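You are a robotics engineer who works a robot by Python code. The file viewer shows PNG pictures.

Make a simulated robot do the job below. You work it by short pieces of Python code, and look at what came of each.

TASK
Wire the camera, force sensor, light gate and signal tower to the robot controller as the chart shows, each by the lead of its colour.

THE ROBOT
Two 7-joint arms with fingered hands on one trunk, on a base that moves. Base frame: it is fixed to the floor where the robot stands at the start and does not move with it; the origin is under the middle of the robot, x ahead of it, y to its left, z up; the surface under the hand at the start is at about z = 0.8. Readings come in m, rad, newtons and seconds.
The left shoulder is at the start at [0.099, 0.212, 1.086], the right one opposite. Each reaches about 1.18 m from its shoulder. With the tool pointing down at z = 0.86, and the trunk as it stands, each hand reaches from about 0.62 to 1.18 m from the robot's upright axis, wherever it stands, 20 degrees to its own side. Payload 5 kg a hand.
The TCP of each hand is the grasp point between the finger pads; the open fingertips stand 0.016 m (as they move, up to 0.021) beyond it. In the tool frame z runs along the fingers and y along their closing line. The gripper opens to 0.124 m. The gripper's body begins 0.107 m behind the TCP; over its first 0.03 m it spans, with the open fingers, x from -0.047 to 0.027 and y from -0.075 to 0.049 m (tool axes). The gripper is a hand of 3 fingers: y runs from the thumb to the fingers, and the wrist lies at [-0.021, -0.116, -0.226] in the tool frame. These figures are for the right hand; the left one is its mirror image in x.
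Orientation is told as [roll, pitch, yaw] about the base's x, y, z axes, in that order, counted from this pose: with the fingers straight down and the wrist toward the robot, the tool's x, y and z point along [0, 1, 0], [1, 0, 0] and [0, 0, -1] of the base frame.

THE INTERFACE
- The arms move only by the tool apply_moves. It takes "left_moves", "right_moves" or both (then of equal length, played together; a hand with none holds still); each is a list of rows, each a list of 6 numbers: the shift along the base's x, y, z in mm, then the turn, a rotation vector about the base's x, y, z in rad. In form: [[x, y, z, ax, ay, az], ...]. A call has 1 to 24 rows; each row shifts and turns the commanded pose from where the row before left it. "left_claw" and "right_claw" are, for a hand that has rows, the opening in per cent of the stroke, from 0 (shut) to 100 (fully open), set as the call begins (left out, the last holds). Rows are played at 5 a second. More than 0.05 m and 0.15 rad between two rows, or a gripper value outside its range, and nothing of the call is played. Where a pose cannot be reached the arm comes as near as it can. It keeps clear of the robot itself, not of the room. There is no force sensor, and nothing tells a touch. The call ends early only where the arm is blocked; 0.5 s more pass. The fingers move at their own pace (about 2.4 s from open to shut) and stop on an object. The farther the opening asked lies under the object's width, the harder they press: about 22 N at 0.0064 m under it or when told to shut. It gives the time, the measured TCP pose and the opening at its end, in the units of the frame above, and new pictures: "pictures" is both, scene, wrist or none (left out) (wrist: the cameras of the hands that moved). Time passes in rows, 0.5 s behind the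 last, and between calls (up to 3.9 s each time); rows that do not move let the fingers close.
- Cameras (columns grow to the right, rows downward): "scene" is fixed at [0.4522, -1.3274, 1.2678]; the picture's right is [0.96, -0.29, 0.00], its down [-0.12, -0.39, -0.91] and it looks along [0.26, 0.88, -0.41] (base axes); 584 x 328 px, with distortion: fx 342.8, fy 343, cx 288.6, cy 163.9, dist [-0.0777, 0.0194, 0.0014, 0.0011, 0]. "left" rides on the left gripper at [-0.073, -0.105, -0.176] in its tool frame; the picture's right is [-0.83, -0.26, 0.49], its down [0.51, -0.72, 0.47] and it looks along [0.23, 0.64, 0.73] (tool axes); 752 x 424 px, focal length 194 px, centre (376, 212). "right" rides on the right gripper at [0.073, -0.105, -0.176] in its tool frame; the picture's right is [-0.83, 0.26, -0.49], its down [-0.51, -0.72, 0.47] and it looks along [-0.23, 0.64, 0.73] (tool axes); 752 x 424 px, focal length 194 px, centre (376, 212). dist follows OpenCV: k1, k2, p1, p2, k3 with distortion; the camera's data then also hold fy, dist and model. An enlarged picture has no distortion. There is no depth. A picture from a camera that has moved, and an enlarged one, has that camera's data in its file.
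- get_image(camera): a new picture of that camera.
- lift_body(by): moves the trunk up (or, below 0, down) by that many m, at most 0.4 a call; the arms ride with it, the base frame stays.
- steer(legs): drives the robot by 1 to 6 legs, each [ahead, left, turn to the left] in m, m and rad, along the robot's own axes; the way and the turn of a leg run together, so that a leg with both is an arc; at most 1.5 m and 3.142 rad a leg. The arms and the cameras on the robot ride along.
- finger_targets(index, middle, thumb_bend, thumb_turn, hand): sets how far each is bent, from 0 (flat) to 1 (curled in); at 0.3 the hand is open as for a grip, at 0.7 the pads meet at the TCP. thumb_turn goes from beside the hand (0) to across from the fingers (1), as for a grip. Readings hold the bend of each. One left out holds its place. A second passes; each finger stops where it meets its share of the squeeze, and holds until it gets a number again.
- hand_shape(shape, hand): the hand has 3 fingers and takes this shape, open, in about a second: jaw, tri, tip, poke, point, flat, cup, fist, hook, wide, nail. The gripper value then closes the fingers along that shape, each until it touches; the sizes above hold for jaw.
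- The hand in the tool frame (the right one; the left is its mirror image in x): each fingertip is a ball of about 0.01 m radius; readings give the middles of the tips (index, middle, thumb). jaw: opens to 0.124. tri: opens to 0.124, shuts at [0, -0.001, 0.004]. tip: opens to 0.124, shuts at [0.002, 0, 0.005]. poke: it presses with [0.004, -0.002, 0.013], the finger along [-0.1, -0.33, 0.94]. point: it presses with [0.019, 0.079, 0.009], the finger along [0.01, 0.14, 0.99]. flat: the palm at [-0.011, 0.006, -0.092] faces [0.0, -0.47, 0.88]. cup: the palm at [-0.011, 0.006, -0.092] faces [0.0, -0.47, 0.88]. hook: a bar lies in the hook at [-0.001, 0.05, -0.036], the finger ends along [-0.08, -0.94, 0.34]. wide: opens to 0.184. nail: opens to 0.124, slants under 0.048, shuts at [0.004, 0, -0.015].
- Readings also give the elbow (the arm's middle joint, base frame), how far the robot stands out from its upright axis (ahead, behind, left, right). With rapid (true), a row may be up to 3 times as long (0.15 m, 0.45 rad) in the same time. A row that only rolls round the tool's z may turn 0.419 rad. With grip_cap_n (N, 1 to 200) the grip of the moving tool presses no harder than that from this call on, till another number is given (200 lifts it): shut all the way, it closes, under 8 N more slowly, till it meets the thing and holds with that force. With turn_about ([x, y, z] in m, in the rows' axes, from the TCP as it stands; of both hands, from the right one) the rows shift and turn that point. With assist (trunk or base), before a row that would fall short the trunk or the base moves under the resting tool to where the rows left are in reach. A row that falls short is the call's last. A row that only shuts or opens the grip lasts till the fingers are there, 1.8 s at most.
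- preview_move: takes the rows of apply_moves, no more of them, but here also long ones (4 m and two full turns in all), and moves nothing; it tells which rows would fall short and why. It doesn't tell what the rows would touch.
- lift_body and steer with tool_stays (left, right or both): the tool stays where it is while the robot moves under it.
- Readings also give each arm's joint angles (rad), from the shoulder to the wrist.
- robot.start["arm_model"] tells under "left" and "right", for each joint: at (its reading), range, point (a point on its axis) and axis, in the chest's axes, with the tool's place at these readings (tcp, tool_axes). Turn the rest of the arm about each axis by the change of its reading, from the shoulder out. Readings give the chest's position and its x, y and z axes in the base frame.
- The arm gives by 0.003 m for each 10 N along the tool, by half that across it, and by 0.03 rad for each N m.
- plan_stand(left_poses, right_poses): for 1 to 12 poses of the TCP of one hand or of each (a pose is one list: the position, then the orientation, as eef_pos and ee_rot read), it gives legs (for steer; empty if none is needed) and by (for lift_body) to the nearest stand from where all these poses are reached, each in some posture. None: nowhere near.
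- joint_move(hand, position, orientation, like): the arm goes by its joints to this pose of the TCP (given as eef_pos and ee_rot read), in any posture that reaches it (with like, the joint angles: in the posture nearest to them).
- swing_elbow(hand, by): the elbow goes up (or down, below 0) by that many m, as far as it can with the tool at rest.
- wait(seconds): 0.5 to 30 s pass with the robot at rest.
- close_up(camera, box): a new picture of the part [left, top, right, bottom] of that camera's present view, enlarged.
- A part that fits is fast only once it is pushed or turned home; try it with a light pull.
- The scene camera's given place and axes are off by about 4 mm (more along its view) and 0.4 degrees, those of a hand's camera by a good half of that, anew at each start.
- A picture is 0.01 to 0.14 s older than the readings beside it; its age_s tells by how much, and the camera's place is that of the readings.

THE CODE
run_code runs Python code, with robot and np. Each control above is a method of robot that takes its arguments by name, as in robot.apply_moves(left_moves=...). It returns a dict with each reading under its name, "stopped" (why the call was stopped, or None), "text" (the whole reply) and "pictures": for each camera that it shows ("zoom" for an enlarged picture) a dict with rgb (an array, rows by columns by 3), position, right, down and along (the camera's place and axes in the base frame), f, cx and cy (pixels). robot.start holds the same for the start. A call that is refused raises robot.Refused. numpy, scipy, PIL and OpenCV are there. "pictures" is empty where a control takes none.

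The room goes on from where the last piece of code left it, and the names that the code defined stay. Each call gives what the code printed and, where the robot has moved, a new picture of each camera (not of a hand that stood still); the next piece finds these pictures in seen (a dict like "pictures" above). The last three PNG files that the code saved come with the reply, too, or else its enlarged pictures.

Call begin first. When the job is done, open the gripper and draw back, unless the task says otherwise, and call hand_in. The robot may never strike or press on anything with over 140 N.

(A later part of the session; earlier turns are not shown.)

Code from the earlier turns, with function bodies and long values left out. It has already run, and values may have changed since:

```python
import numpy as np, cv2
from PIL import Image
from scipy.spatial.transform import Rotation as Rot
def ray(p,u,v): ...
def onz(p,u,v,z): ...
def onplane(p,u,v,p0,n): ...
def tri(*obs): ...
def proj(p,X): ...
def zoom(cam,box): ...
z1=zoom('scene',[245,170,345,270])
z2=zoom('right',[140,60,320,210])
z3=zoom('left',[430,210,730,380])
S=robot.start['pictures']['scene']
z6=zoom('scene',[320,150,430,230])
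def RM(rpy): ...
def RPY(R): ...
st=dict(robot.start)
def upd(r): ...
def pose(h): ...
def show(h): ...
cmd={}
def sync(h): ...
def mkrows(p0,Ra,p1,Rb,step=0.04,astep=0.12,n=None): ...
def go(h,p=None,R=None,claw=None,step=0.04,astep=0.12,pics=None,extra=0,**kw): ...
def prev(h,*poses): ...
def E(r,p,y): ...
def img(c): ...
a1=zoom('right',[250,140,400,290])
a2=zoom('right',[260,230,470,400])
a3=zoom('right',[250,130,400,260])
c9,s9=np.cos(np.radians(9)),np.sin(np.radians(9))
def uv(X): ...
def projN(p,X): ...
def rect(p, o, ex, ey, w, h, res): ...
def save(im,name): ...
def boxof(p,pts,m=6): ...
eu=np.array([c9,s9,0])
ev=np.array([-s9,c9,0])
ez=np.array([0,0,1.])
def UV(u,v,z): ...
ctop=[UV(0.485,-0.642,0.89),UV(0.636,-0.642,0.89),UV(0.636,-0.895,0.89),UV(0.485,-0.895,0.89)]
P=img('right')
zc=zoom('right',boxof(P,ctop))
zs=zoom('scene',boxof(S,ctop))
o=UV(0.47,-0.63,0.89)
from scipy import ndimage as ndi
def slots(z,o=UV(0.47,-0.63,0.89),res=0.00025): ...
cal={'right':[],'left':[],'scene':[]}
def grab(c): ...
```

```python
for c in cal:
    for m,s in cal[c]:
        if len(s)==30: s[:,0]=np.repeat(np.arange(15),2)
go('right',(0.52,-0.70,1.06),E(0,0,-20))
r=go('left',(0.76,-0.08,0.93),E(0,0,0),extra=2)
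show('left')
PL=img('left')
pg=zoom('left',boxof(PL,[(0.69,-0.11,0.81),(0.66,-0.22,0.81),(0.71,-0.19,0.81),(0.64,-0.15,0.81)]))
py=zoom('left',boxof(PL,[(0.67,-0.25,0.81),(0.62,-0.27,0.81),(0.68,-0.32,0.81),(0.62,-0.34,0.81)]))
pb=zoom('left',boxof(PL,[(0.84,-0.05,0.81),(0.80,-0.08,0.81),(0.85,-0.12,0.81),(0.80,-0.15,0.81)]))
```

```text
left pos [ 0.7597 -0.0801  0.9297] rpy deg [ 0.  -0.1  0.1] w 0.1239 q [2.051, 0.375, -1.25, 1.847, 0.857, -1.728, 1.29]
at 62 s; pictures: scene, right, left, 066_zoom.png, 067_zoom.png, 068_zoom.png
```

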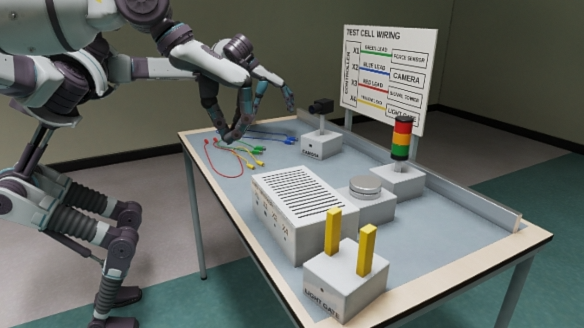

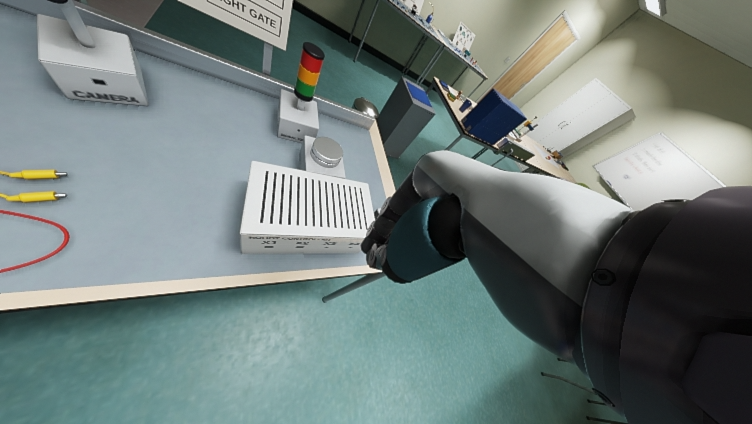

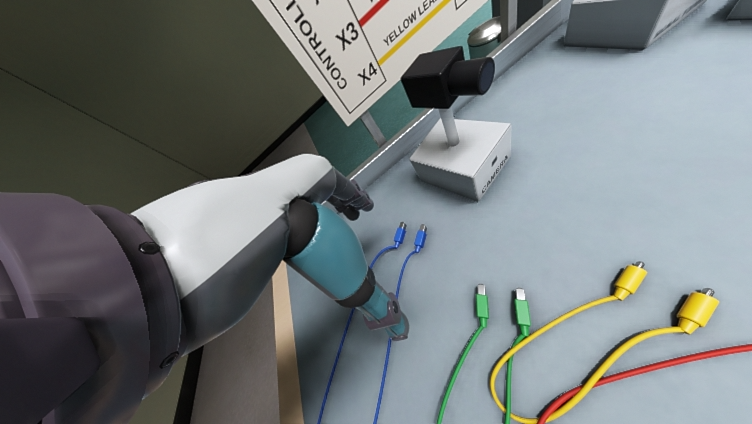

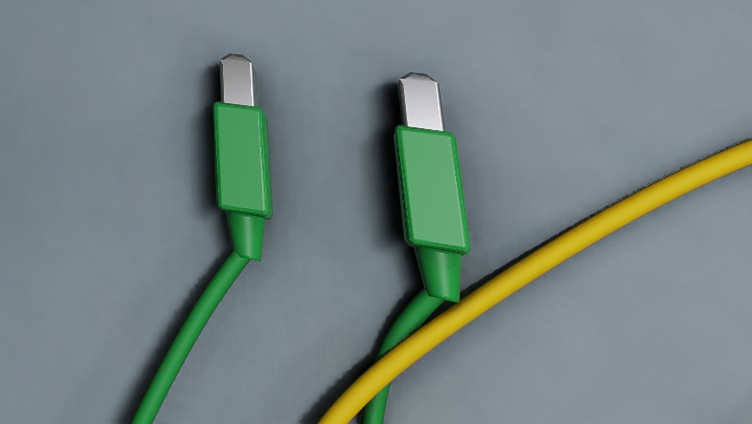

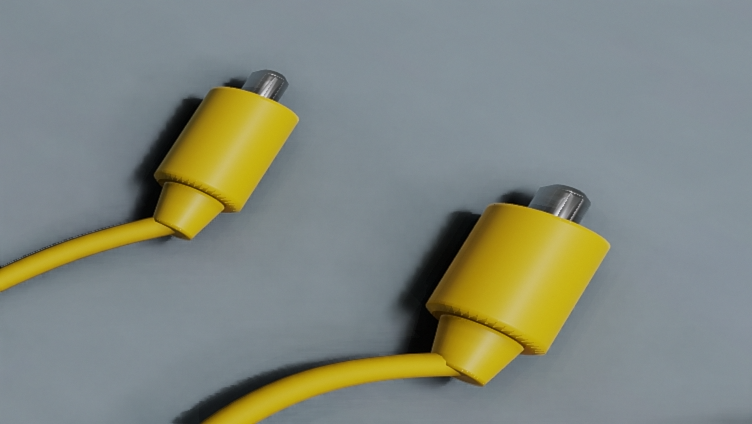

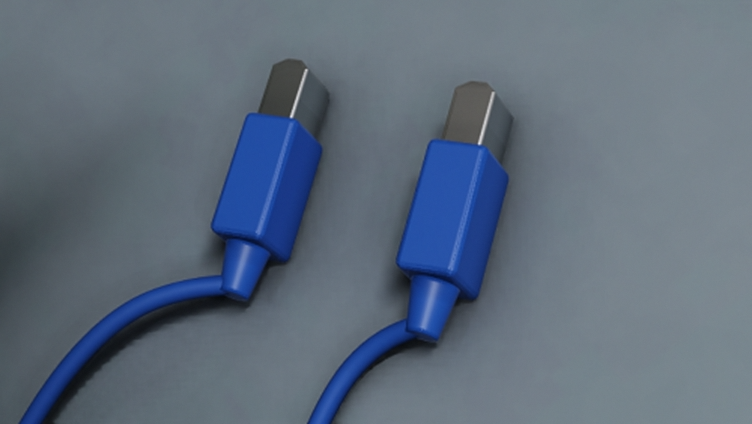

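```python
go('left',(0.74,-0.02,1.08),E(0,0,0))
go('right',(0.52,-0.55,1.08),E(0,0,-20))
r=upd(robot.steer(legs=[[-0.08,-0.40,0.0]]));print(r['text'])
sync('left');sync('right')
```

```text
track err mm [-2.8 -3.  -0.3] deg [-0.1 -0.1 -0.2]
clock: 71.3
left_eef_pos: [0.6609, -0.4093, 1.0786]
left_ee_rot: [0.0, 0.001, 0.008]
left_gripper_width: 0.1239
left_shape: jaw
left_bend: [0.3, 0.3, 0.3, 0.97]
left_fingertips: [[-0.0084, 0.0708, 0.0038], [0.0157, 0.0722, 0.0049], [0.0, -0.0721, 0.0018]]
left_joint angles: [2.309, 0.489, -1.225, 1.868, 1.134, -1.766, 1.253]
left_elbow: [0.4513, 0.0141, 1.1463]
right_eef_pos: [0.4426, -0.9445, 1.0796]
right_ee_rot: [-0.001, -0.001, -0.346]
right_gripper_width: 0.0
right_shape: jaw
right_bend: [0.7, 0.71, 0.7, 1.0]
right_fingertips: [[0.0074, 0.0061, 0.0051], [-0.0156, 0.0049, 0.0042], [-0.0027, -0.0026, 0.0018]]
right_joint angles: [1.292, 2.171, -0.478, 2.176, 1.682, -1.007, 0.744]
right_elbow: [-0.1093, -1.012, 1.3109]
trunk travel left (down, up): [-0.276, 0.288]
robot x, y, heading: [-0.0804, -0.3975, 0.008]
stands out: [0.836, 0.297, 0.49, 0.704]
chest position: [0.0041, -0.3952, 1.0991]
chest axes: [[0.8078, 0.0051, -0.5895], [-0.0067, 1.0, -0.0005], [0.5895, 0.0043, 0.8078]]
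at 71 s; pictures: scene, right, left
```

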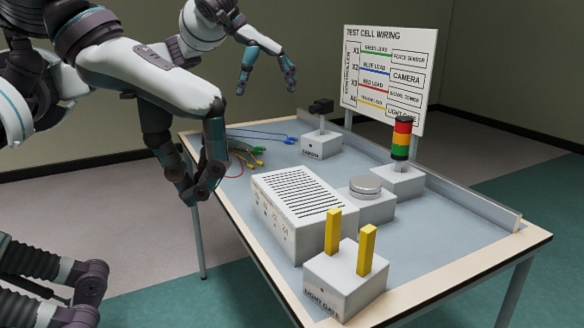

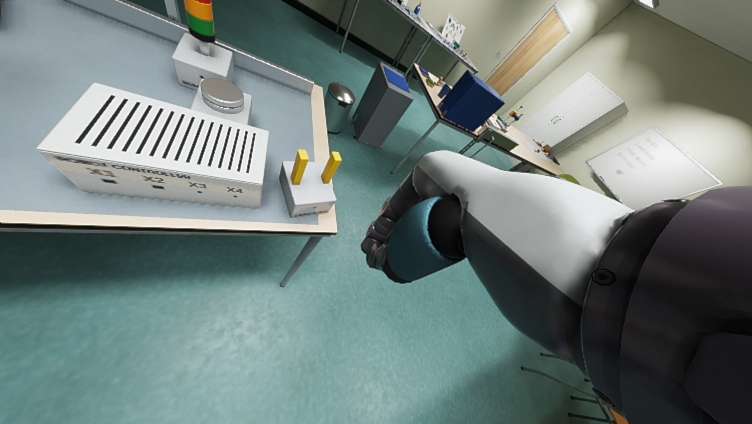

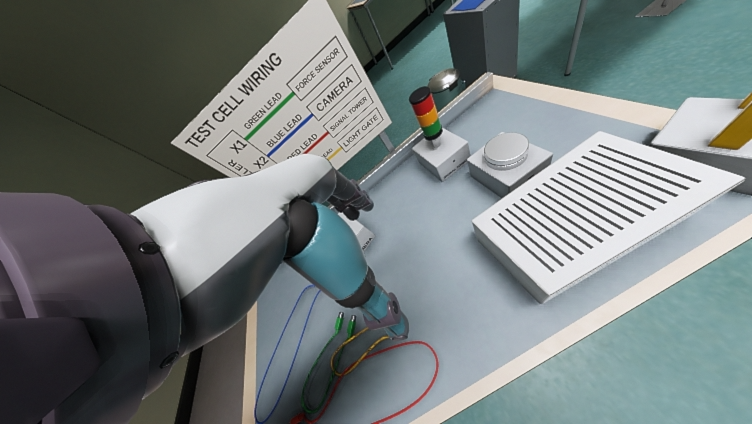

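```python
def grab(c):
    P=img(c);z=zoom(c,boxof(P,ctop));s=slots(z)
    print(c,len(s))
    if len(s)==30: s[:,0]=np.repeat(np.arange(15),2)
    if len(s)==30 or (c=='scene' and len(s)==28):
        if len(s)==28: s[:,0]=np.repeat(np.arange(14),2)
        cal[c].append(({k:v for k,v in z.items() if k!='rgb'},s))
    return z
grab('scene');grab('right');grab('left')
go('right',(0.42,-0.92,1.0),E(0,0,15),extra=2);grab('right')
go('right',(0.44,-0.95,1.06),E(0,0,-20),extra=2)
for p,R in [((0.62,-0.50,1.0),E(0,0,-20)),((0.58,-0.52,1.0),E(0,-20,-10)),((0.66,-0.52,1.06),E(0,0,-50)),((0.64,-0.50,1.06),E(0,0,25)),((0.58,-0.55,1.06),E(0,0,10)),((0.70,-0.45,1.04),E(0,0,-75))]:
    go('left',p,R,extra=2);grab('left')
```

```text
scene 28
right 30
left 30
right 30
left 30
left 30
left 30
left 30
left 30
left 30
at 96 s; pictures: scene, right, left, 095_zoom.png, 098_zoom.png, 101_zoom.png
```

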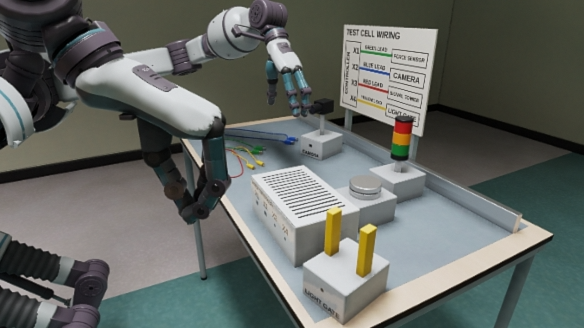

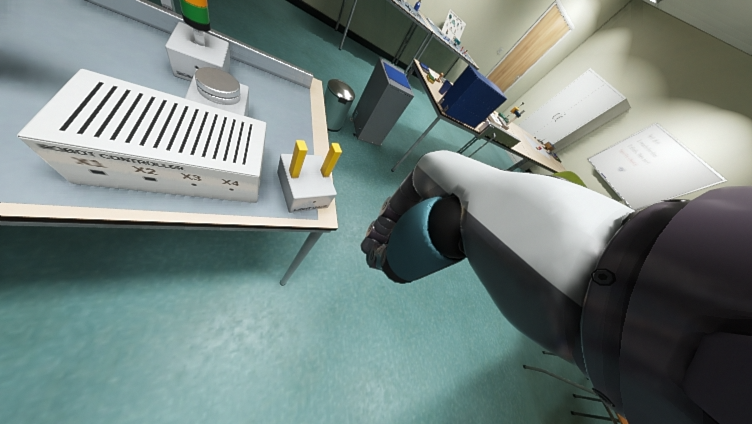

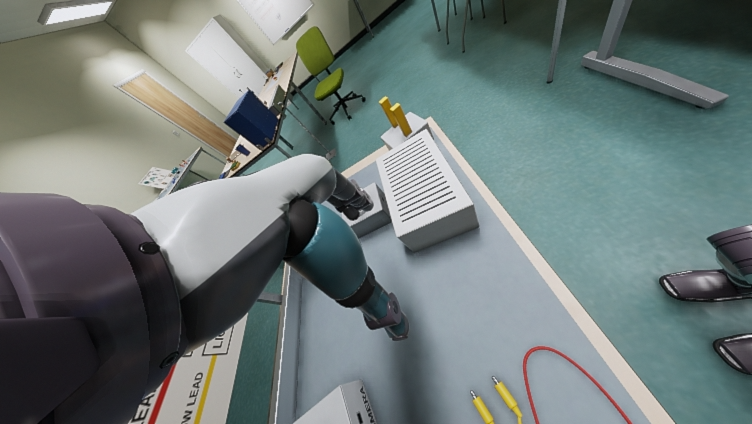

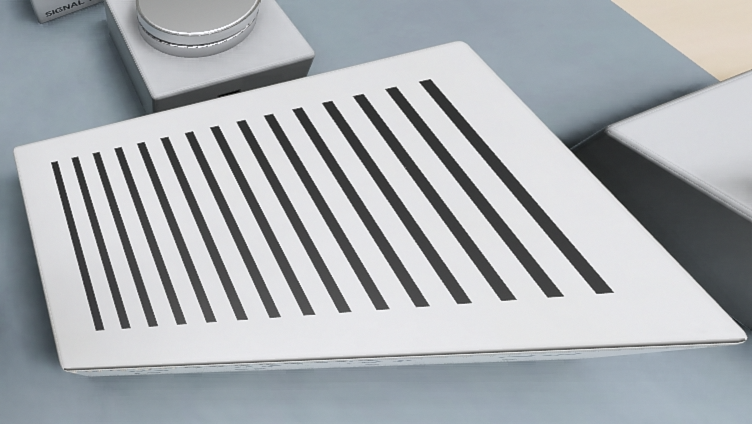

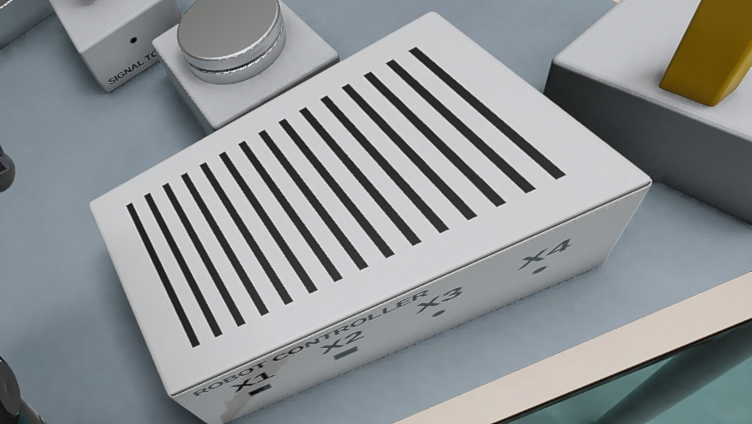

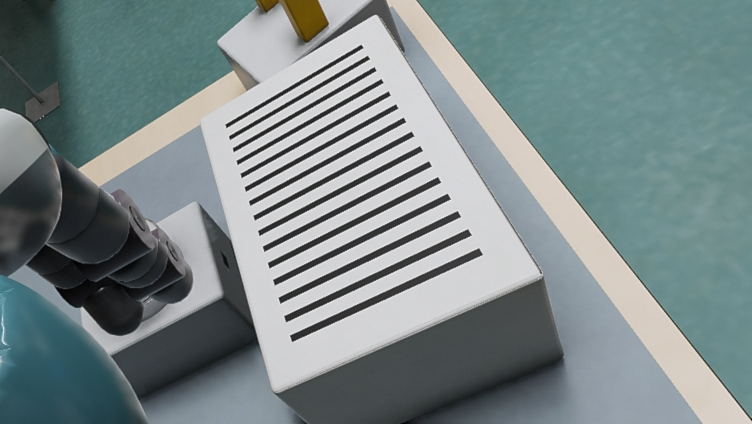

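```python
from scipy.optimize import least_squares
def corr(p,x):
    q=dict(p);M=np.array([p['right'],p['down'],p['along']]).T
    U_,_,Vt=np.linalg.svd(M);M=U_@Vt
    q['position']=np.array(p['position'])+M@x[:3]
    M2=M@Rot.from_rotvec(x[3:6]).as_matrix()
    q['right'],q['down'],q['along']=M2.T
    return q
def slotpts(g,s):
    a=np.array([np.cos(g[3]),np.sin(g[3]),0]);b=np.array([-a[1],a[0],0])
    return g[:3]+((s[:,1]-0.5)*g[4])[:,None]*a-((s[:,0]-7)*g[5])[:,None]*b
views=[(c,m,s) for c in cal for m,s in cal[c]]
def res(x,det=False):
    g=x[:6];off={'right':x[6:12],'left':x[12:18],'scene':x[18:24]};out=[]
    for i,(c,m,s) in enumerate(views):
        n=x[24+6*i:30+6*i]
        q=corr(corr(m,n),off[c]);X=slotpts(g,s)
        d=(X-q['position'])@q['along']
        e=(projN(q,X)-s[:,2:])*(d/q['f'])[:,None]
        out.append(e.ravel()/0.0003)
        out.append(n/np.r_[[0.0005]*3,[0.0015]*3]*(100 if c=='scene' else 1))
        if det: print(c,'rms mm',(e.std()*1000).round(2),'noise',(n*1000).round(1))
    for c in off: out.append(off[c]/np.r_[[0.003]*3,[0.005]*3]/(2 if c=='scene' else 1))
    return np.concatenate(out)
x0=np.r_[UV(0.562,-0.769,0.89),np.radians(9),0.114,0.0145,np.zeros(18+6*len(views))]
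sol=least_squares(res,x0,x_scale=0.001)
res(sol.x,True)
G=sol.x[:6];OFF={'right':sol.x[6:12],'left':sol.x[12:18],'scene':sol.x[18:24]}
sd=np.sqrt(np.diag(np.linalg.inv(sol.jac.T@sol.jac)))
print(G,np.degrees(G[3]),sd[:6]);
for i,c in enumerate(OFF):print(c,OFF[c]*1000,sd[6+6*i:12+6*i]*1000)
```

```text
right rms mm 0.06 noise [ 0.1  0.4 -0.1 -1.2 -0.1  0. ]
right rms mm 0.04 noise [-0.4 -0.4 -0.   0.7 -0.5  0.2]
right rms mm 0.05 noise [ 0.   0.7  0.2 -1.   0.7 -0.7]
right rms mm 0.05 noise [ 0.  -0.4  0.1  0.2  0.5  0.1]
right rms mm 0.04 noise [-0.1 -0.1 -0.5 -0.2 -1.3  0.8]
right rms mm 0.04 noise [-0.1  0.1  0.   0.1 -0.1 -0.1]
right rms mm 0.06 noise [ 0.8  0.1  0.2  1.3  0.5 -1. ]
right rms mm 0.05 noise [-0.3 -0.3  0.2  0.1  0.3  0.5]
left rms mm 0.03 noise [-0.  -0.4  0.5  0.7 -1.2 -0.6]
left rms mm 0.03 noise [-0.   0.5 -0.1 -1.2 -0.5 -0.2]
left rms mm 0.04 noise [-0.1 -0.1 -0.4 -0.1  0.6 -0.1]
left rms mm 0.07 noise [-0.3 -0.5 -0.1  1.2 -0.3  0.1]
left rms mm 0.05 noise [ 0.3  0.4 -0.2 -0.5  1.4  1.1]
left rms mm 0.03 noise [ 0.3  0.3  0.5 -1.2  0.3  0.4]
left rms mm 0.04 noise [-0.1 -0.2 -0.3  1.1 -0.4 -0.5]
scene rms mm 0.02 noise [-0. -0.  0.  0.  0.  0.]
[ 0.673  -0.6715  0.8999  0.1489  0.1097  0.014 ] 8.532468333188255 [0.0003 0.0003 0.001  0.0013 0.0002 0.    ]
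right [ 2.4806  0.9997  4.6558 -1.1549 -0.4149 -1.9495] [0.6474 0.6235 0.8011 1.0182 1.0246 1.0924]
left [ 1.5554 -0.1238 -1.296  -2.0721 -0.6791  1.5524] [0.6522 0.6602 0.8282 1.0726 1.1057 1.1301]
scene [-2.2624 -0.5233  8.4341  6.9631  1.1244  3.3604] [1.3079 1.3447 1.2802 1.2416 1.6844 1.1931]
at 96 s; pictures: none, as the robot has not moved
```

```python
def zoom(cam,box):
    r=robot.close_up(camera=cam,box=[int(round(b)) for b in box]);return corr(r['pictures']['zoom'],OFF[cam])
def img(c): return corr(robot.get_image(camera=c)['pictures'][c],OFF[c])
S=corr(robot.start['pictures']['scene'],OFF['scene'])
for n in ['z1','z6']: globals()[n]=corr(globals()[n],OFF['scene'])
for n in ['z2','z5','a1','a2','a3','a4','a5']: globals()[n]=corr(globals()[n],OFF['right'])
for n in ['z3','z4','pg','py','pb','PL']: globals()[n]=corr(globals()[n],OFF['left'])
for n,a,b in [('blue1 tip',(370,90),(88,37)),('green1 tip',(304,203),(272,150)),('green2 tip',(330,243),(348,155)),('yel1 tip',(454,337),(560,107))]:
    print(n,tri((z2,*a),(z3,*b)))
ca=G[3];cu=np.array([np.cos(ca),np.sin(ca),0]);cv_=np.array([-cu[1],cu[0],0])
Cf=G[:3]-0.075*cu
go('left',(0.66,-0.35,1.06),E(0,0,-20))
prev('right',((0.44,-0.78,0.88),E(0,-20,-10)))
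go('right',(0.44,-0.78,0.88),E(0,-20,-10),extra=2)
P=img('right');print(P['position'])
f1=zoom('right',boxof(P,[Cf+0.13*cv_,Cf-0.0*cv_,Cf+0.13*cv_-0.09*ez,Cf-0.0*cv_-0.09*ez],2))
f2=zoom('right',boxof(P,[Cf-0.13*cv_,Cf-0.0*cv_,Cf-0.13*cv_-0.09*ez,Cf-0.0*cv_-0.09*ez],2))
```

```text
blue1 tip (array([ 0.8562, -0.1058,  0.8065]), [0.0026, 0.0026])
green1 tip (array([ 0.7105, -0.1647,  0.8064]), [0.002, 0.002])
green2 tip (array([ 0.6899, -0.1999,  0.8073]), [0.0018, 0.0018])
yel1 tip (array([ 0.6716, -0.3073,  0.8071]), [0.0017, 0.0017])
right hand would fall short: row 1 (row 1: joint 4 at its end (1 is at the shoulder); short by 0.109 m and 0.175 rad; the last pose is in reach with the trunk moved by 0.2 m; with assist the robot looks for a place from which the rows are in reach)
right fingertips at the last pose, as now bent (base frame): [[0.448, -0.775, 0.877], [0.443, -0.797, 0.878], [0.437, -0.783, 0.877]]
  track err mm [  2.1 -74.2  78.7] deg [ 2.4  8.3 -4.1]
[ 0.3296 -0.7555  1.1077]
at 102 s; pictures: scene, right, left, 107_zoom.png, 108_zoom.png
```

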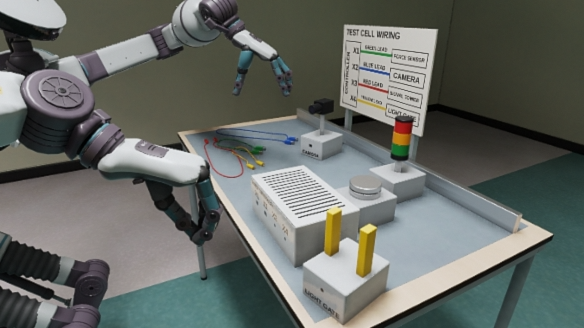

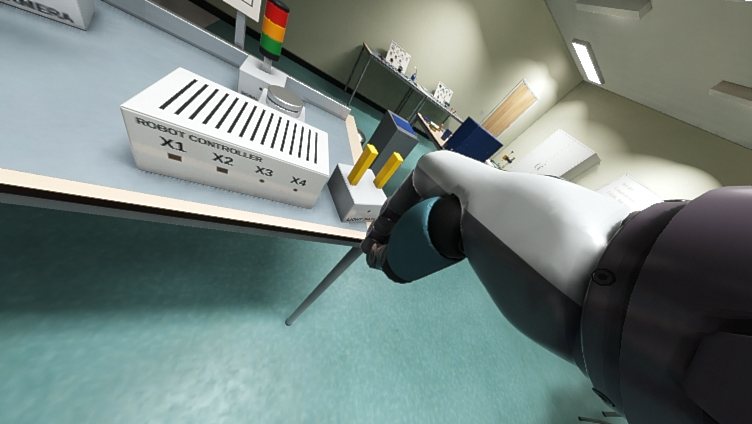

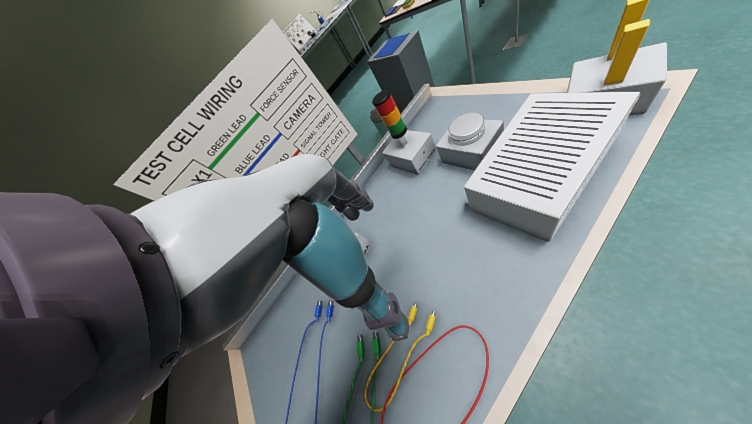

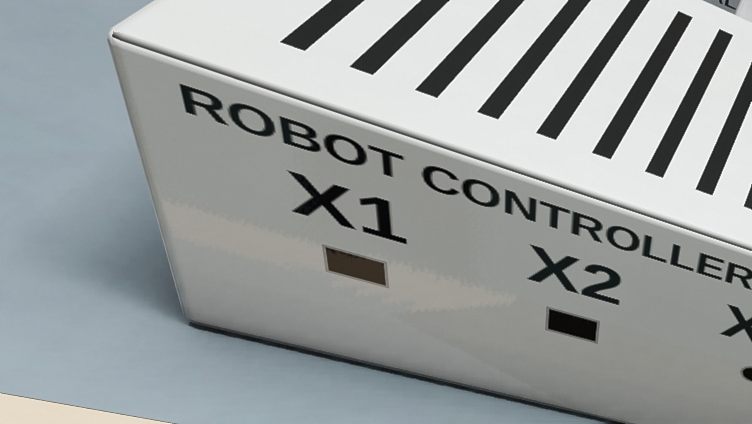

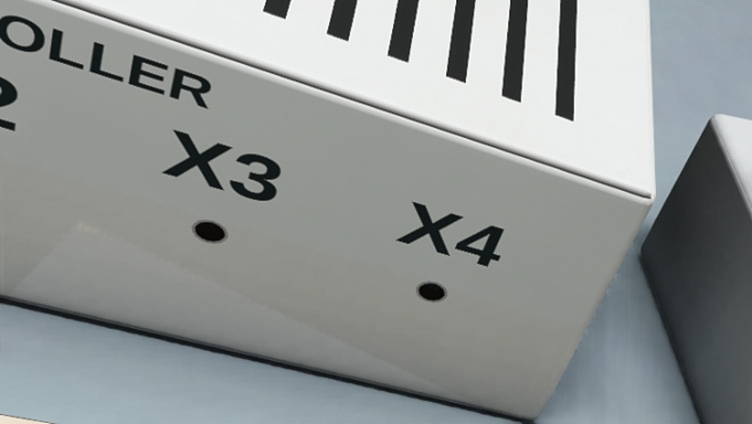

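```python
sync('right')
def go(h,p=None,R=None,claw=None,step=0.04,astep=0.12,pics=None,extra=0,check=True,**kw):
    p0,Ra=cmd[h]
    p=p0 if p is None else np.array(p,float); R=Ra if R is None else R
    if check and (np.linalg.norm(p-p0)>0.02 or np.linalg.norm(R-Ra)>0.1):
        t=robot.preview_move(**{h+'_moves':mkrows(p0,Ra,p,R,n=6)})['text']
        if 'every row is in reach' not in t: raise RuntimeError(t)
    rows=mkrows(p0,Ra,p,R,step,astep)+[[0.]*6]*extra
    r=None
    while rows:
        a={h+'_moves':rows[:24]}; rows=rows[24:]
        if claw is not None: a[h+'_claw']=claw
        if pics and not rows: a['pictures']=pics
        r=upd(robot.apply_moves(**a,**kw))
        if r.get('stopped'):
            sync(h); raise RuntimeError(r['text'])
    cmd[h]=(p,R)
    pm,Rm=pose(h)
    e=pm-p; ea=Rot.from_matrix(Rm@R.T).as_rotvec()
    if np.linalg.norm(e)>0.003 or np.linalg.norm(ea)>0.03: print('  track err mm',(e*1000).round(1),'deg',np.degrees(ea).round(1))
    if np.linalg.norm(e)>0.015: sync(h); raise RuntimeError(r['text'])
    return r
def grid(im,res,step=0.01,col=(255,0,255)):
    im=im.copy();n=step/res
    for k in np.arange(0,im.shape[1],n): im[::4,int(round(k))%im.shape[1]]=col
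    for k in np.arange(0,im.shape[0],n): im[int(round(k))%im.shape[0],::4]=col
    return im
print(tri((f2,210,231),(z1,226,180)),tri((f2,431,292),(z1,260,224)),tri((f1,356,266),(z1,169,104)),tri((f1,573,325),(z1,196,139)))
o=Cf+0.13*cv_+0.005*ez
save(grid(np.hstack([rect(f1,o,-cv_,-ez,0.13,0.11,0.00025),rect(f2,o-0.13*cv_,-cv_,-ez,0.13,0.11,0.00025)]),0.00025),'face.png')
def top(p,c,z,w=0.1,res=0.0002): # x up, y left
    return rect(p,(c[0]+w/2,c[1]+w/2,z),(0,-1,0),(-1,0,0),w,w,res)
save(grid(np.hstack([top(pg,(0.69,-0.16),0.81),top(z2,(0.69,-0.16),0.81)]),0.0002),'g.png')
save(grid(np.hstack([top(pb,(0.84,-0.10),0.81),top(z2,(0.84,-0.10),0.81)]),0.0002),'b.png')
```

```text
(array([ 0.603 , -0.7086,  0.8437]), [0.0, 0.0]) (array([ 0.611 , -0.7622,  0.8436]), [0.0002, 0.0002]) (array([ 0.586 , -0.6027,  0.8451]), [0.0012, 0.0012]) (array([ 0.5942, -0.656 ,  0.8448]), [0.0012, 0.0012])
at 102 s; pictures: face.png, g.png, b.png
```

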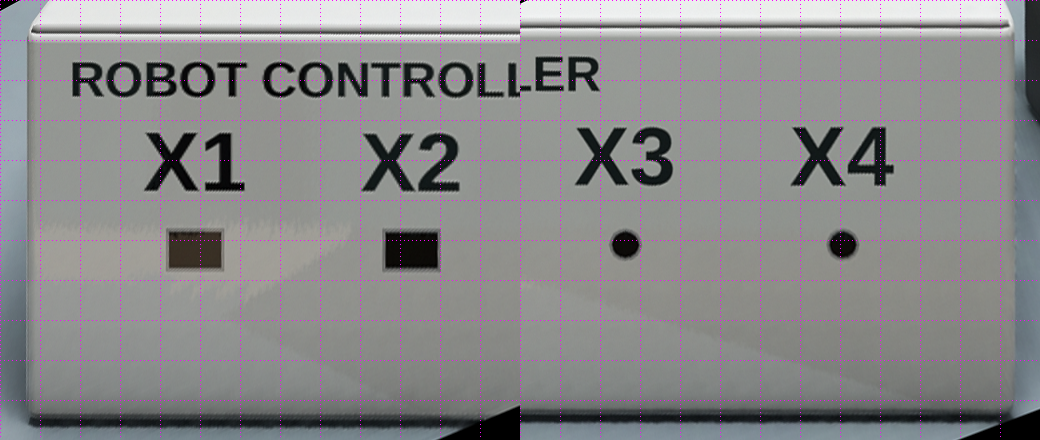

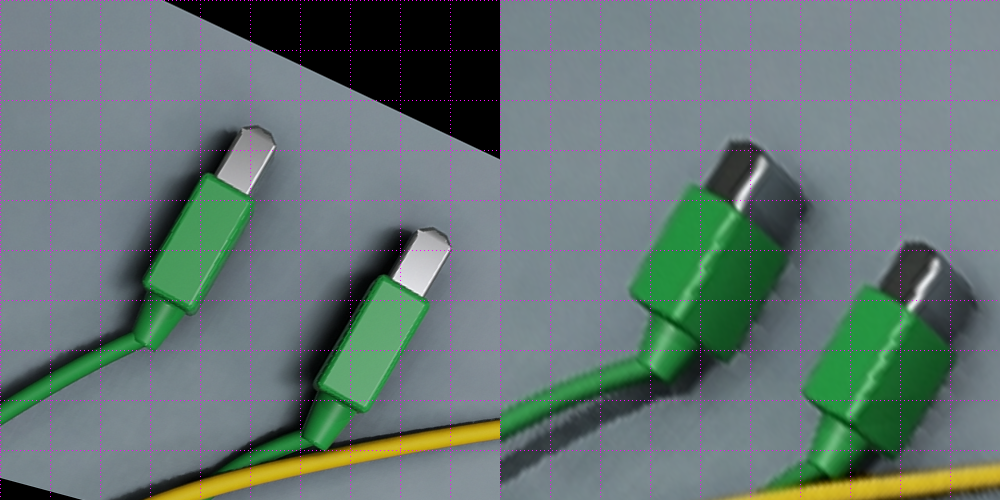

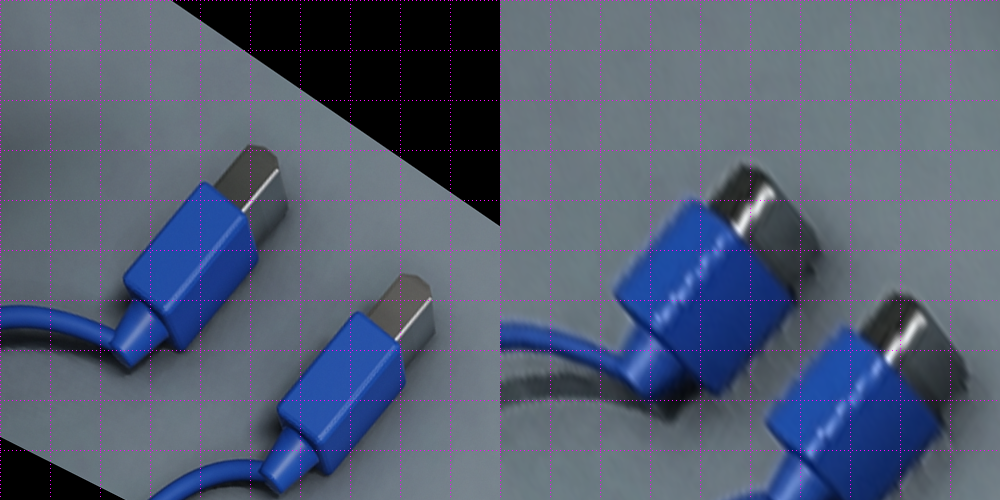

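```python
go('right',(0.50,-0.95,1.05),E(0,0,0))
ims=[]
for sh in ['tip','nail']:
    upd(robot.hand_shape(shape=sh,hand='right'))
    go('right',claw=13,extra=3)
    p,R=pose('right');print(sh,st['right_fingertips'],st['right_gripper_width'])
    zs=zoom('scene',boxof(S,[p+(-0.07,0,0.08),p+(0.07,0,-0.03)]))
    zr=zoom('right',[320,205,430,290])
    im=rect(zs,p+R@np.array([0,-0.06,-0.08]),R[:,1],R[:,2],0.12,0.11,0.00025)
    ims.append(np.hstack([grid(im,0.00025),cv2.resize(zr['rgb'],(780,440))]))
save(np.vstack(ims),'f.png')
```

```text
tip [[0.0024, 0.0185, 0.0053], [-0.0127, -0.005, -0.0574], [-0.0002, -0.0179, 0.0028]] 0.0166
nail [[0.005, 0.0178, -0.0142], [-0.0137, -0.0044, -0.0565], [0.0029, -0.019, -0.0159]] 0.0167
at 114 s; pictures: scene, right, f.png
```

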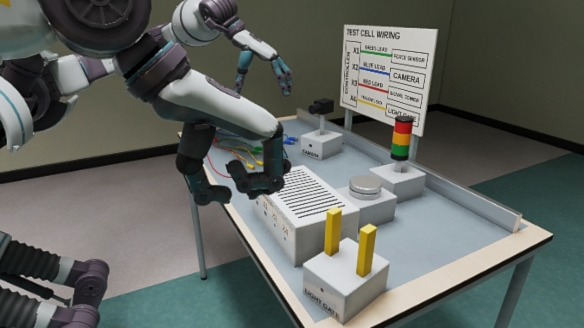

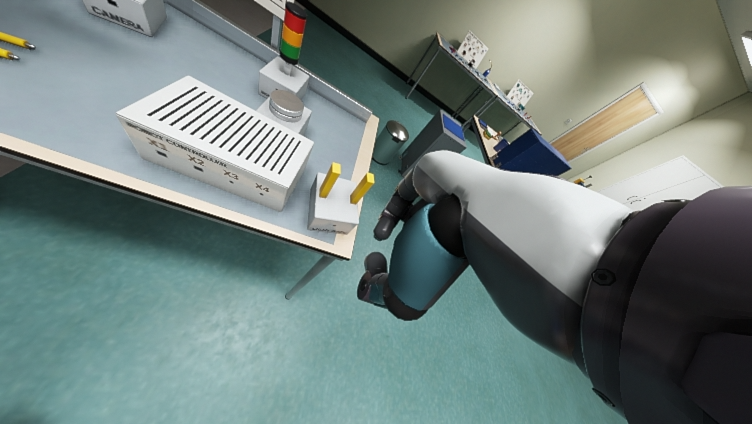

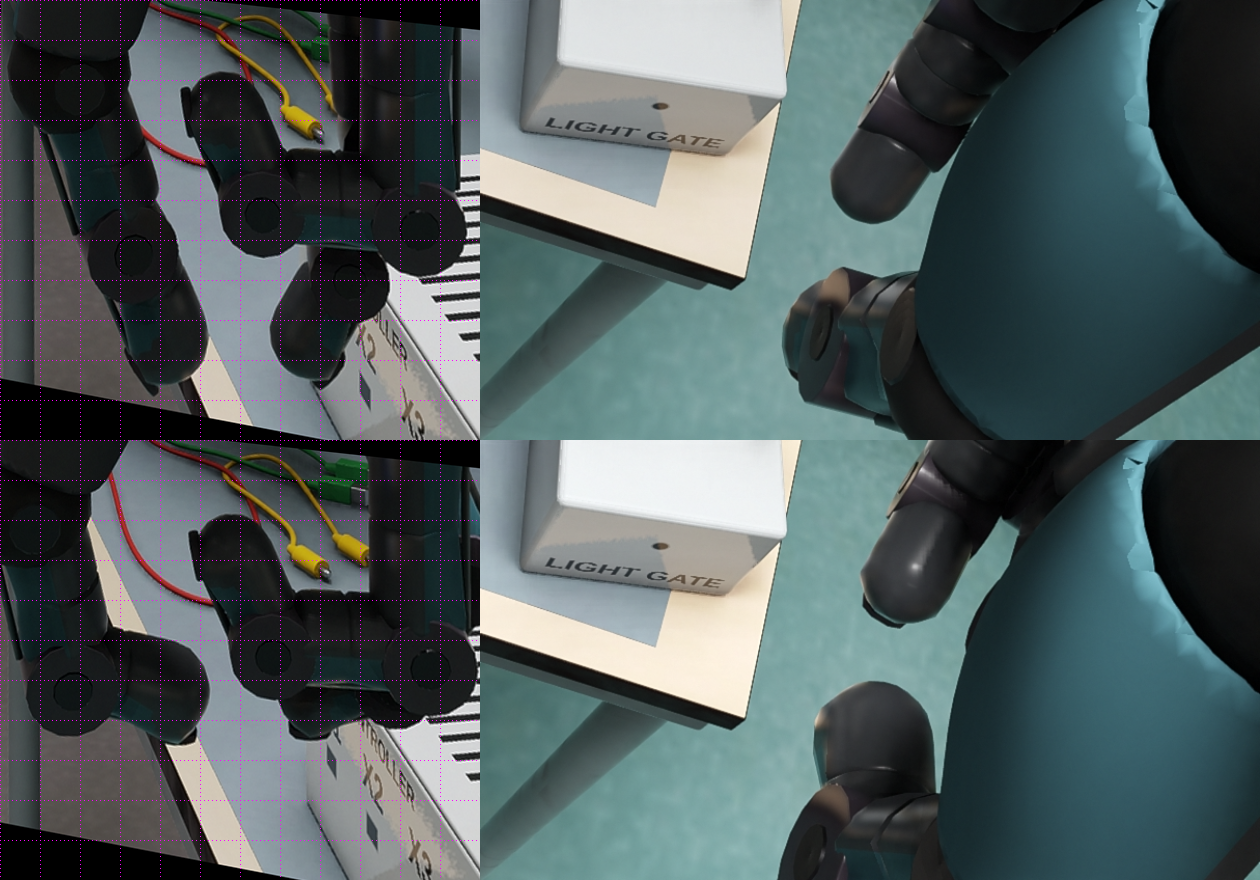

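```python
upd(robot.hand_shape(shape='tip',hand='right'))
upd(robot.hand_shape(shape='tip',hand='left'))
go('left',(0.62,0.08,1.08),E(0,0,-20),claw=15,extra=2)
def topmap(p,x0,x1,y0,y1,z=0.803,res=0.0008):
    im=rect(p,(x1,y1,z),(0,-1,0),(-1,0,0),y1-y0,x1-x0,res).copy()
    for x in np.arange(np.ceil(x0*20)/20,x1,0.05):
        k=int((x1-x)/res)
        if 0<=k<im.shape[0]: im[k,::6]=(255,0,255);cv2.putText(im,'%.2f'%x,(2,k-2),0,0.4,(255,255,255),1)
    for y in np.arange(np.ceil(y0*20)/20,y1,0.05):
        k=int((y1-y)/res)
        if 0<=k<im.shape[1]: im[::6,k]=(255,0,255);cv2.putText(im,'%.2f'%y,(k+2,12),0,0.4,(255,255,255),1)
    return im
P=img('left')
m1=zoom('left',boxof(P,[(0.42,0.1,0.8),(0.5,-0.4,0.8),(0.9,0.15,0.8),(0.9,-0.4,0.8)]))
save(topmap(m1,0.38,0.95,-0.55,0.25),'map.png')
```

```text
at 119 s; pictures: scene, right, left, map.png
```

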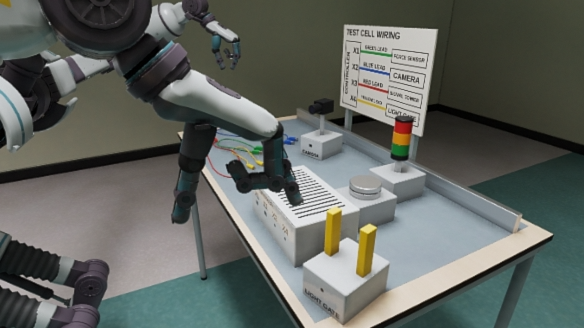

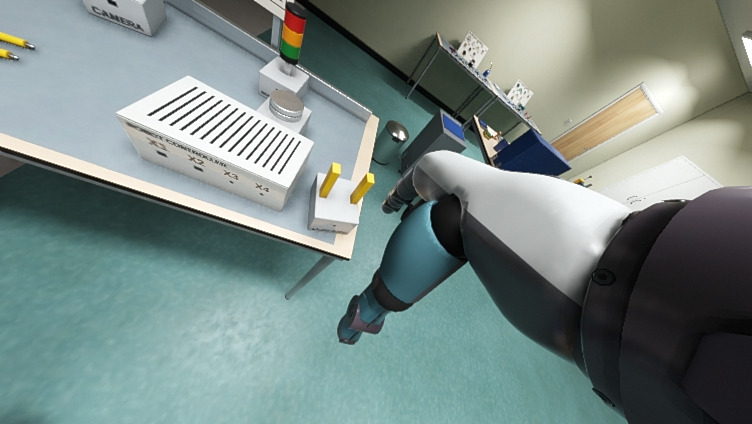

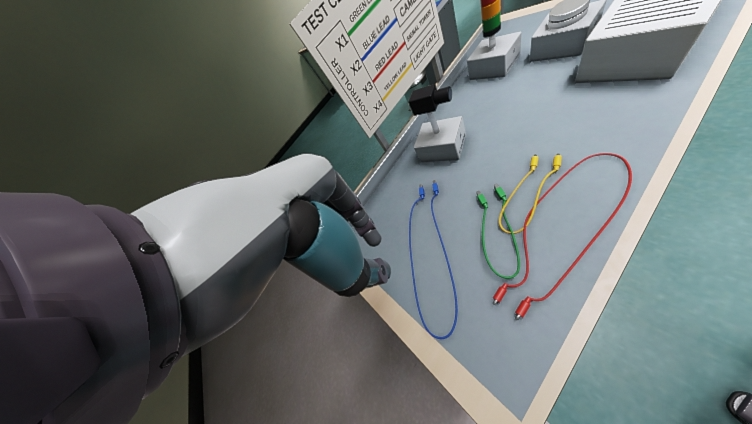

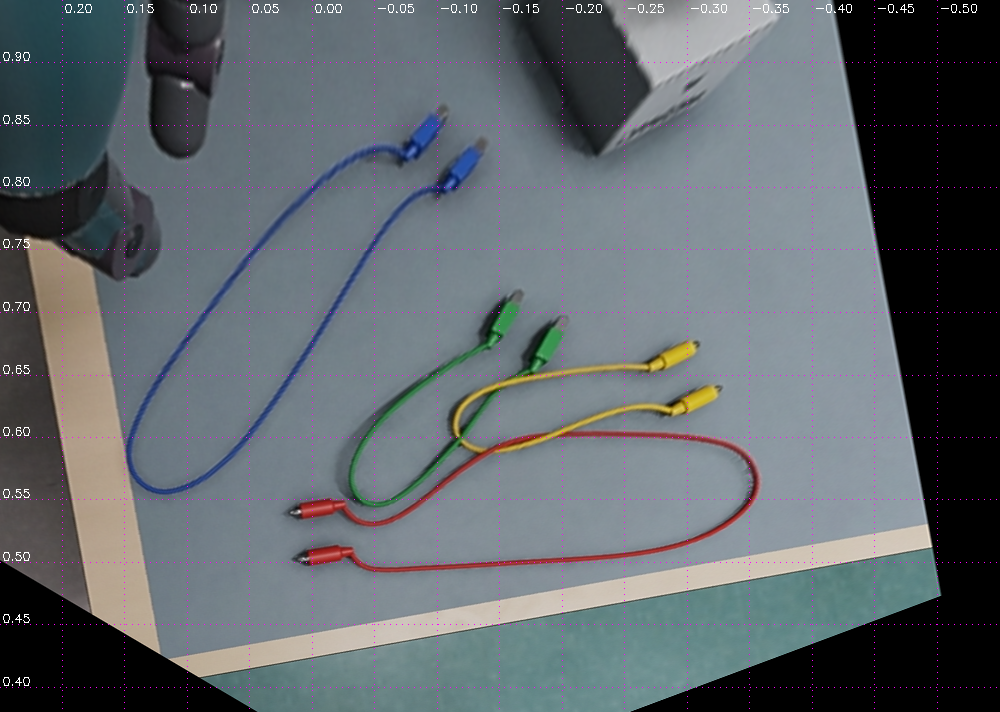

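```python
def nrm(v): v=np.array(v,float);return v/np.linalg.norm(v)
def dvec(psi): return np.array([np.cos(np.radians(psi)),np.sin(np.radians(psi)),0])
CP={'right':np.array([0.001,0,0.004]),'left':np.array([-0.001,0,0.004])}
def Rp(h):
    y=nrm([0.0023 if h=='right' else -0.0023,0.0357,0.0026]);x=nrm(np.cross(y,[0,0,1]));return np.array([x,y,np.cross(x,y)]).T
def frame(h,psi,phi,roll=0):
    d=dvec(psi);f=np.radians(phi)
    z=np.sin(f)*d-np.cos(f)*ez;x=(np.cos(f)*d+np.sin(f)*ez)*(1 if h=='right' else -1)
    return Rot.from_rotvec(d*np.radians(roll)).as_matrix()@np.array([x,np.cross(z,x),z]).T@Rp(h).T
def gop(h,P,R=None,**kw):
    R=cmd[h][1] if R is None else R
    return go(h,np.array(P)-R@CP[h],R,**kw)
def pinch(h): p,R=pose(h);return p+R@CP[h]
def tips(h): p,R=pose(h);return np.array([p+R@np.array(t) for t in st[h+'_fingertips']])
def look(c,X,r=0.04,P=None):
    # enlarged picture round the point X
    P=P or (S if c=='scene' else img(c))
    q=proj(P,X);k=r*P['f']/((np.array(X)-P['position'])@P['along'])
    H,W=P['rgb'].shape[:2];k=max(k,H/12)
    return zoom(c,[max(0,q[0]-k),max(0,q[1]-k),min(W,q[0]+k),min(H,q[1]+k)])
def topv(p,c,z,w=0.1,res=0.0002):
    im=grid(rect(p,(c[0]+w/2,c[1]+w/2,z),(0,-1,0),(-1,0,0),w,w,res),res)
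    cv2.drawMarker(im,(int(w/2/res),int(w/2/res)),(255,255,255),cv2.MARKER_CROSS,14,1)
    return im
def fromtop(c,u,v,z,w=0.1,res=0.0002): return np.array([c[0]+w/2-v*res,c[1]+w/2-u*res,z])
gop('left',(0.667,-0.285,0.88),frame('left',-67,30),claw=18,extra=2);show('left')
c=(0.66,-0.29)
z=look('left',(0.66,-0.29,0.806),0.06)
save(np.hstack([topv(z,c,0.8065),topv(py,c,0.8065)]),'t.png')
```

```text
track err mm [-1.5 -2.5 -2. ] deg [-0.1 -0.2 -0.2]
left pos [ 0.6641 -0.285   0.881 ] rpy deg [-30.4  -1.8  28.1] w 0.0216 q [2.061, 0.937, -1.478, 2.208, 0.702, -1.302, 2.023]
at 122 s; pictures: scene, left, t.png
```

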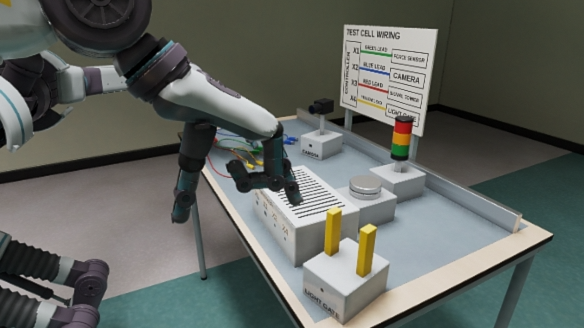

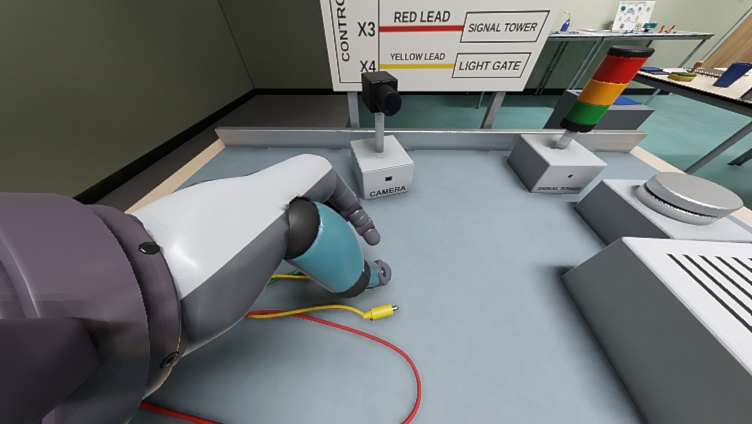

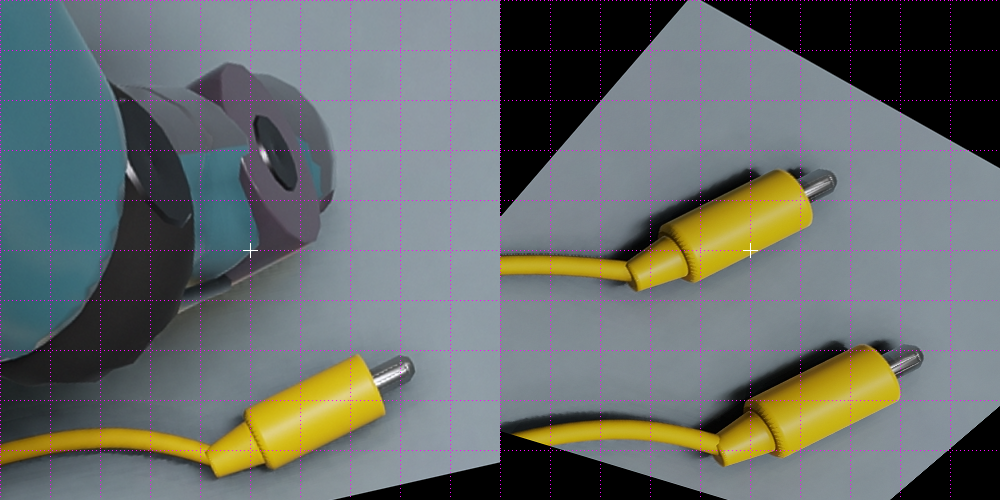

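```python
print(cmd['left'][0]);
for i in range(3):
    upd(robot.wait(seconds=0.5));print(pose('left')[0],st['left_ee_rot'])
z_=look('left',(0.66,-0.29,0.806),0.06)
print(z['position'],z_['position'])
def tritop(c,zz,*obs,w=0.1,res=0.0002):
    return tri(*[(p,*proj(p,fromtop(c,u,v,zz,w,res))) for p,u,v in obs])
print(tritop(c,0.8065,(z,413,365),(py,422,353)),tritop(c,0.8065,(z,212,462),(py,221,452)))
save(np.hstack([topv(z_,c,0.8065),topv(py,c,0.8065)]),'t.png')
```

```text
[ 0.6656 -0.2825  0.883 ]
[ 0.6644 -0.2852  0.8808] [-0.531, -0.03, 0.49]
[ 0.6645 -0.2852  0.8807] [-0.531, -0.032, 0.49]
[ 0.6645 -0.2852  0.8807] [-0.533, -0.034, 0.488]
[ 0.5541 -0.3158  1.0661] [ 0.5545 -0.3165  1.0682]
(array([ 0.6383, -0.3234,  0.8065]), [0.0014, 0.0014]) (array([ 0.6186, -0.2832,  0.8071]), [0.0013, 0.0013])
at 123 s; pictures: scene, t.png
```

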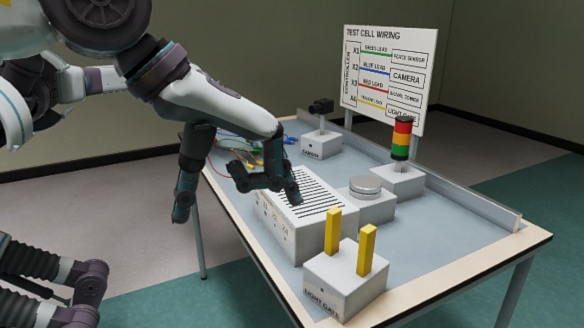

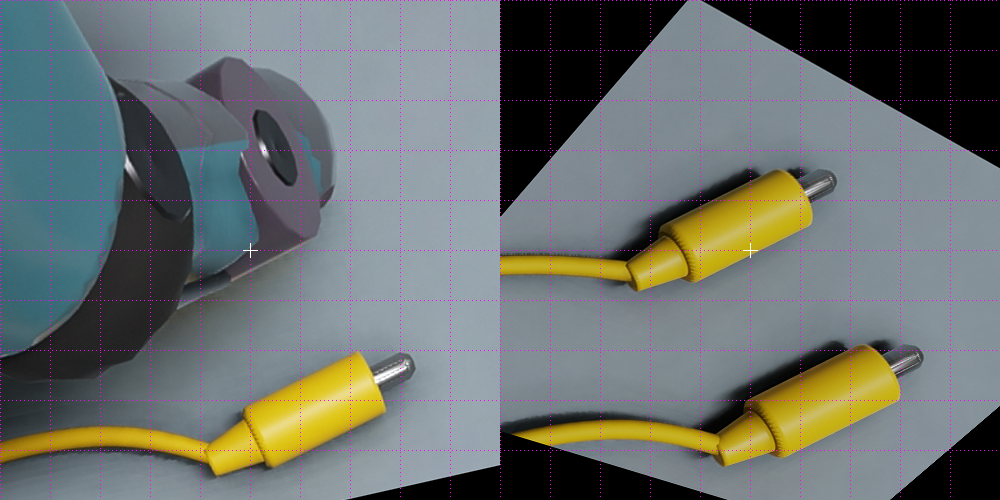

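```python
def fine(h,P,R=None,n=2,tol=0.0006,**kw):
    # move in free air, from the measured pose, and mend what is left
    R=cmd[h][1] if R is None else R
    sync(h);gop(h,P,R,**kw)
    for i in range(n):
        e=pinch(h)-P;ea=Rot.from_matrix(pose(h)[1]@R.T).magnitude()
        if np.linalg.norm(e)<tol and ea<0.008: break
        sync(h);gop(h,P,R,extra=1)
    print(h,'pinch',pinch(h),'err mm',((pinch(h)-P)*1000).round(1))
go('right',(0.48,-0.85,1.15),E(0,0,-30),claw=20)
d=dvec(-63);Pg=np.array([0.6635,-0.287,0.8105])-0.002*d
fine('left',Pg+(0,0,0.025),frame('left',-63,30),claw=17)
fine('left',Pg+(0,0,0.002),step=0.008,n=1)
print(tips('left'))
z=look('left',Pg,0.04);zs=look('scene',Pg,0.05)
```

```text
left pinch [ 0.6627 -0.2862  0.8348] err mm [ 0.1 -1.  -0.7]
left pinch [ 0.6616 -0.2848  0.8148] err mm [-1.   0.4  2.3]
[[ 0.6793 -0.2755  0.8143]
 [ 0.634  -0.252   0.8597]
 [ 0.6437 -0.2961  0.8141]]
at 128 s; pictures: scene, right, left, 149_zoom.png, 150_zoom.png
```

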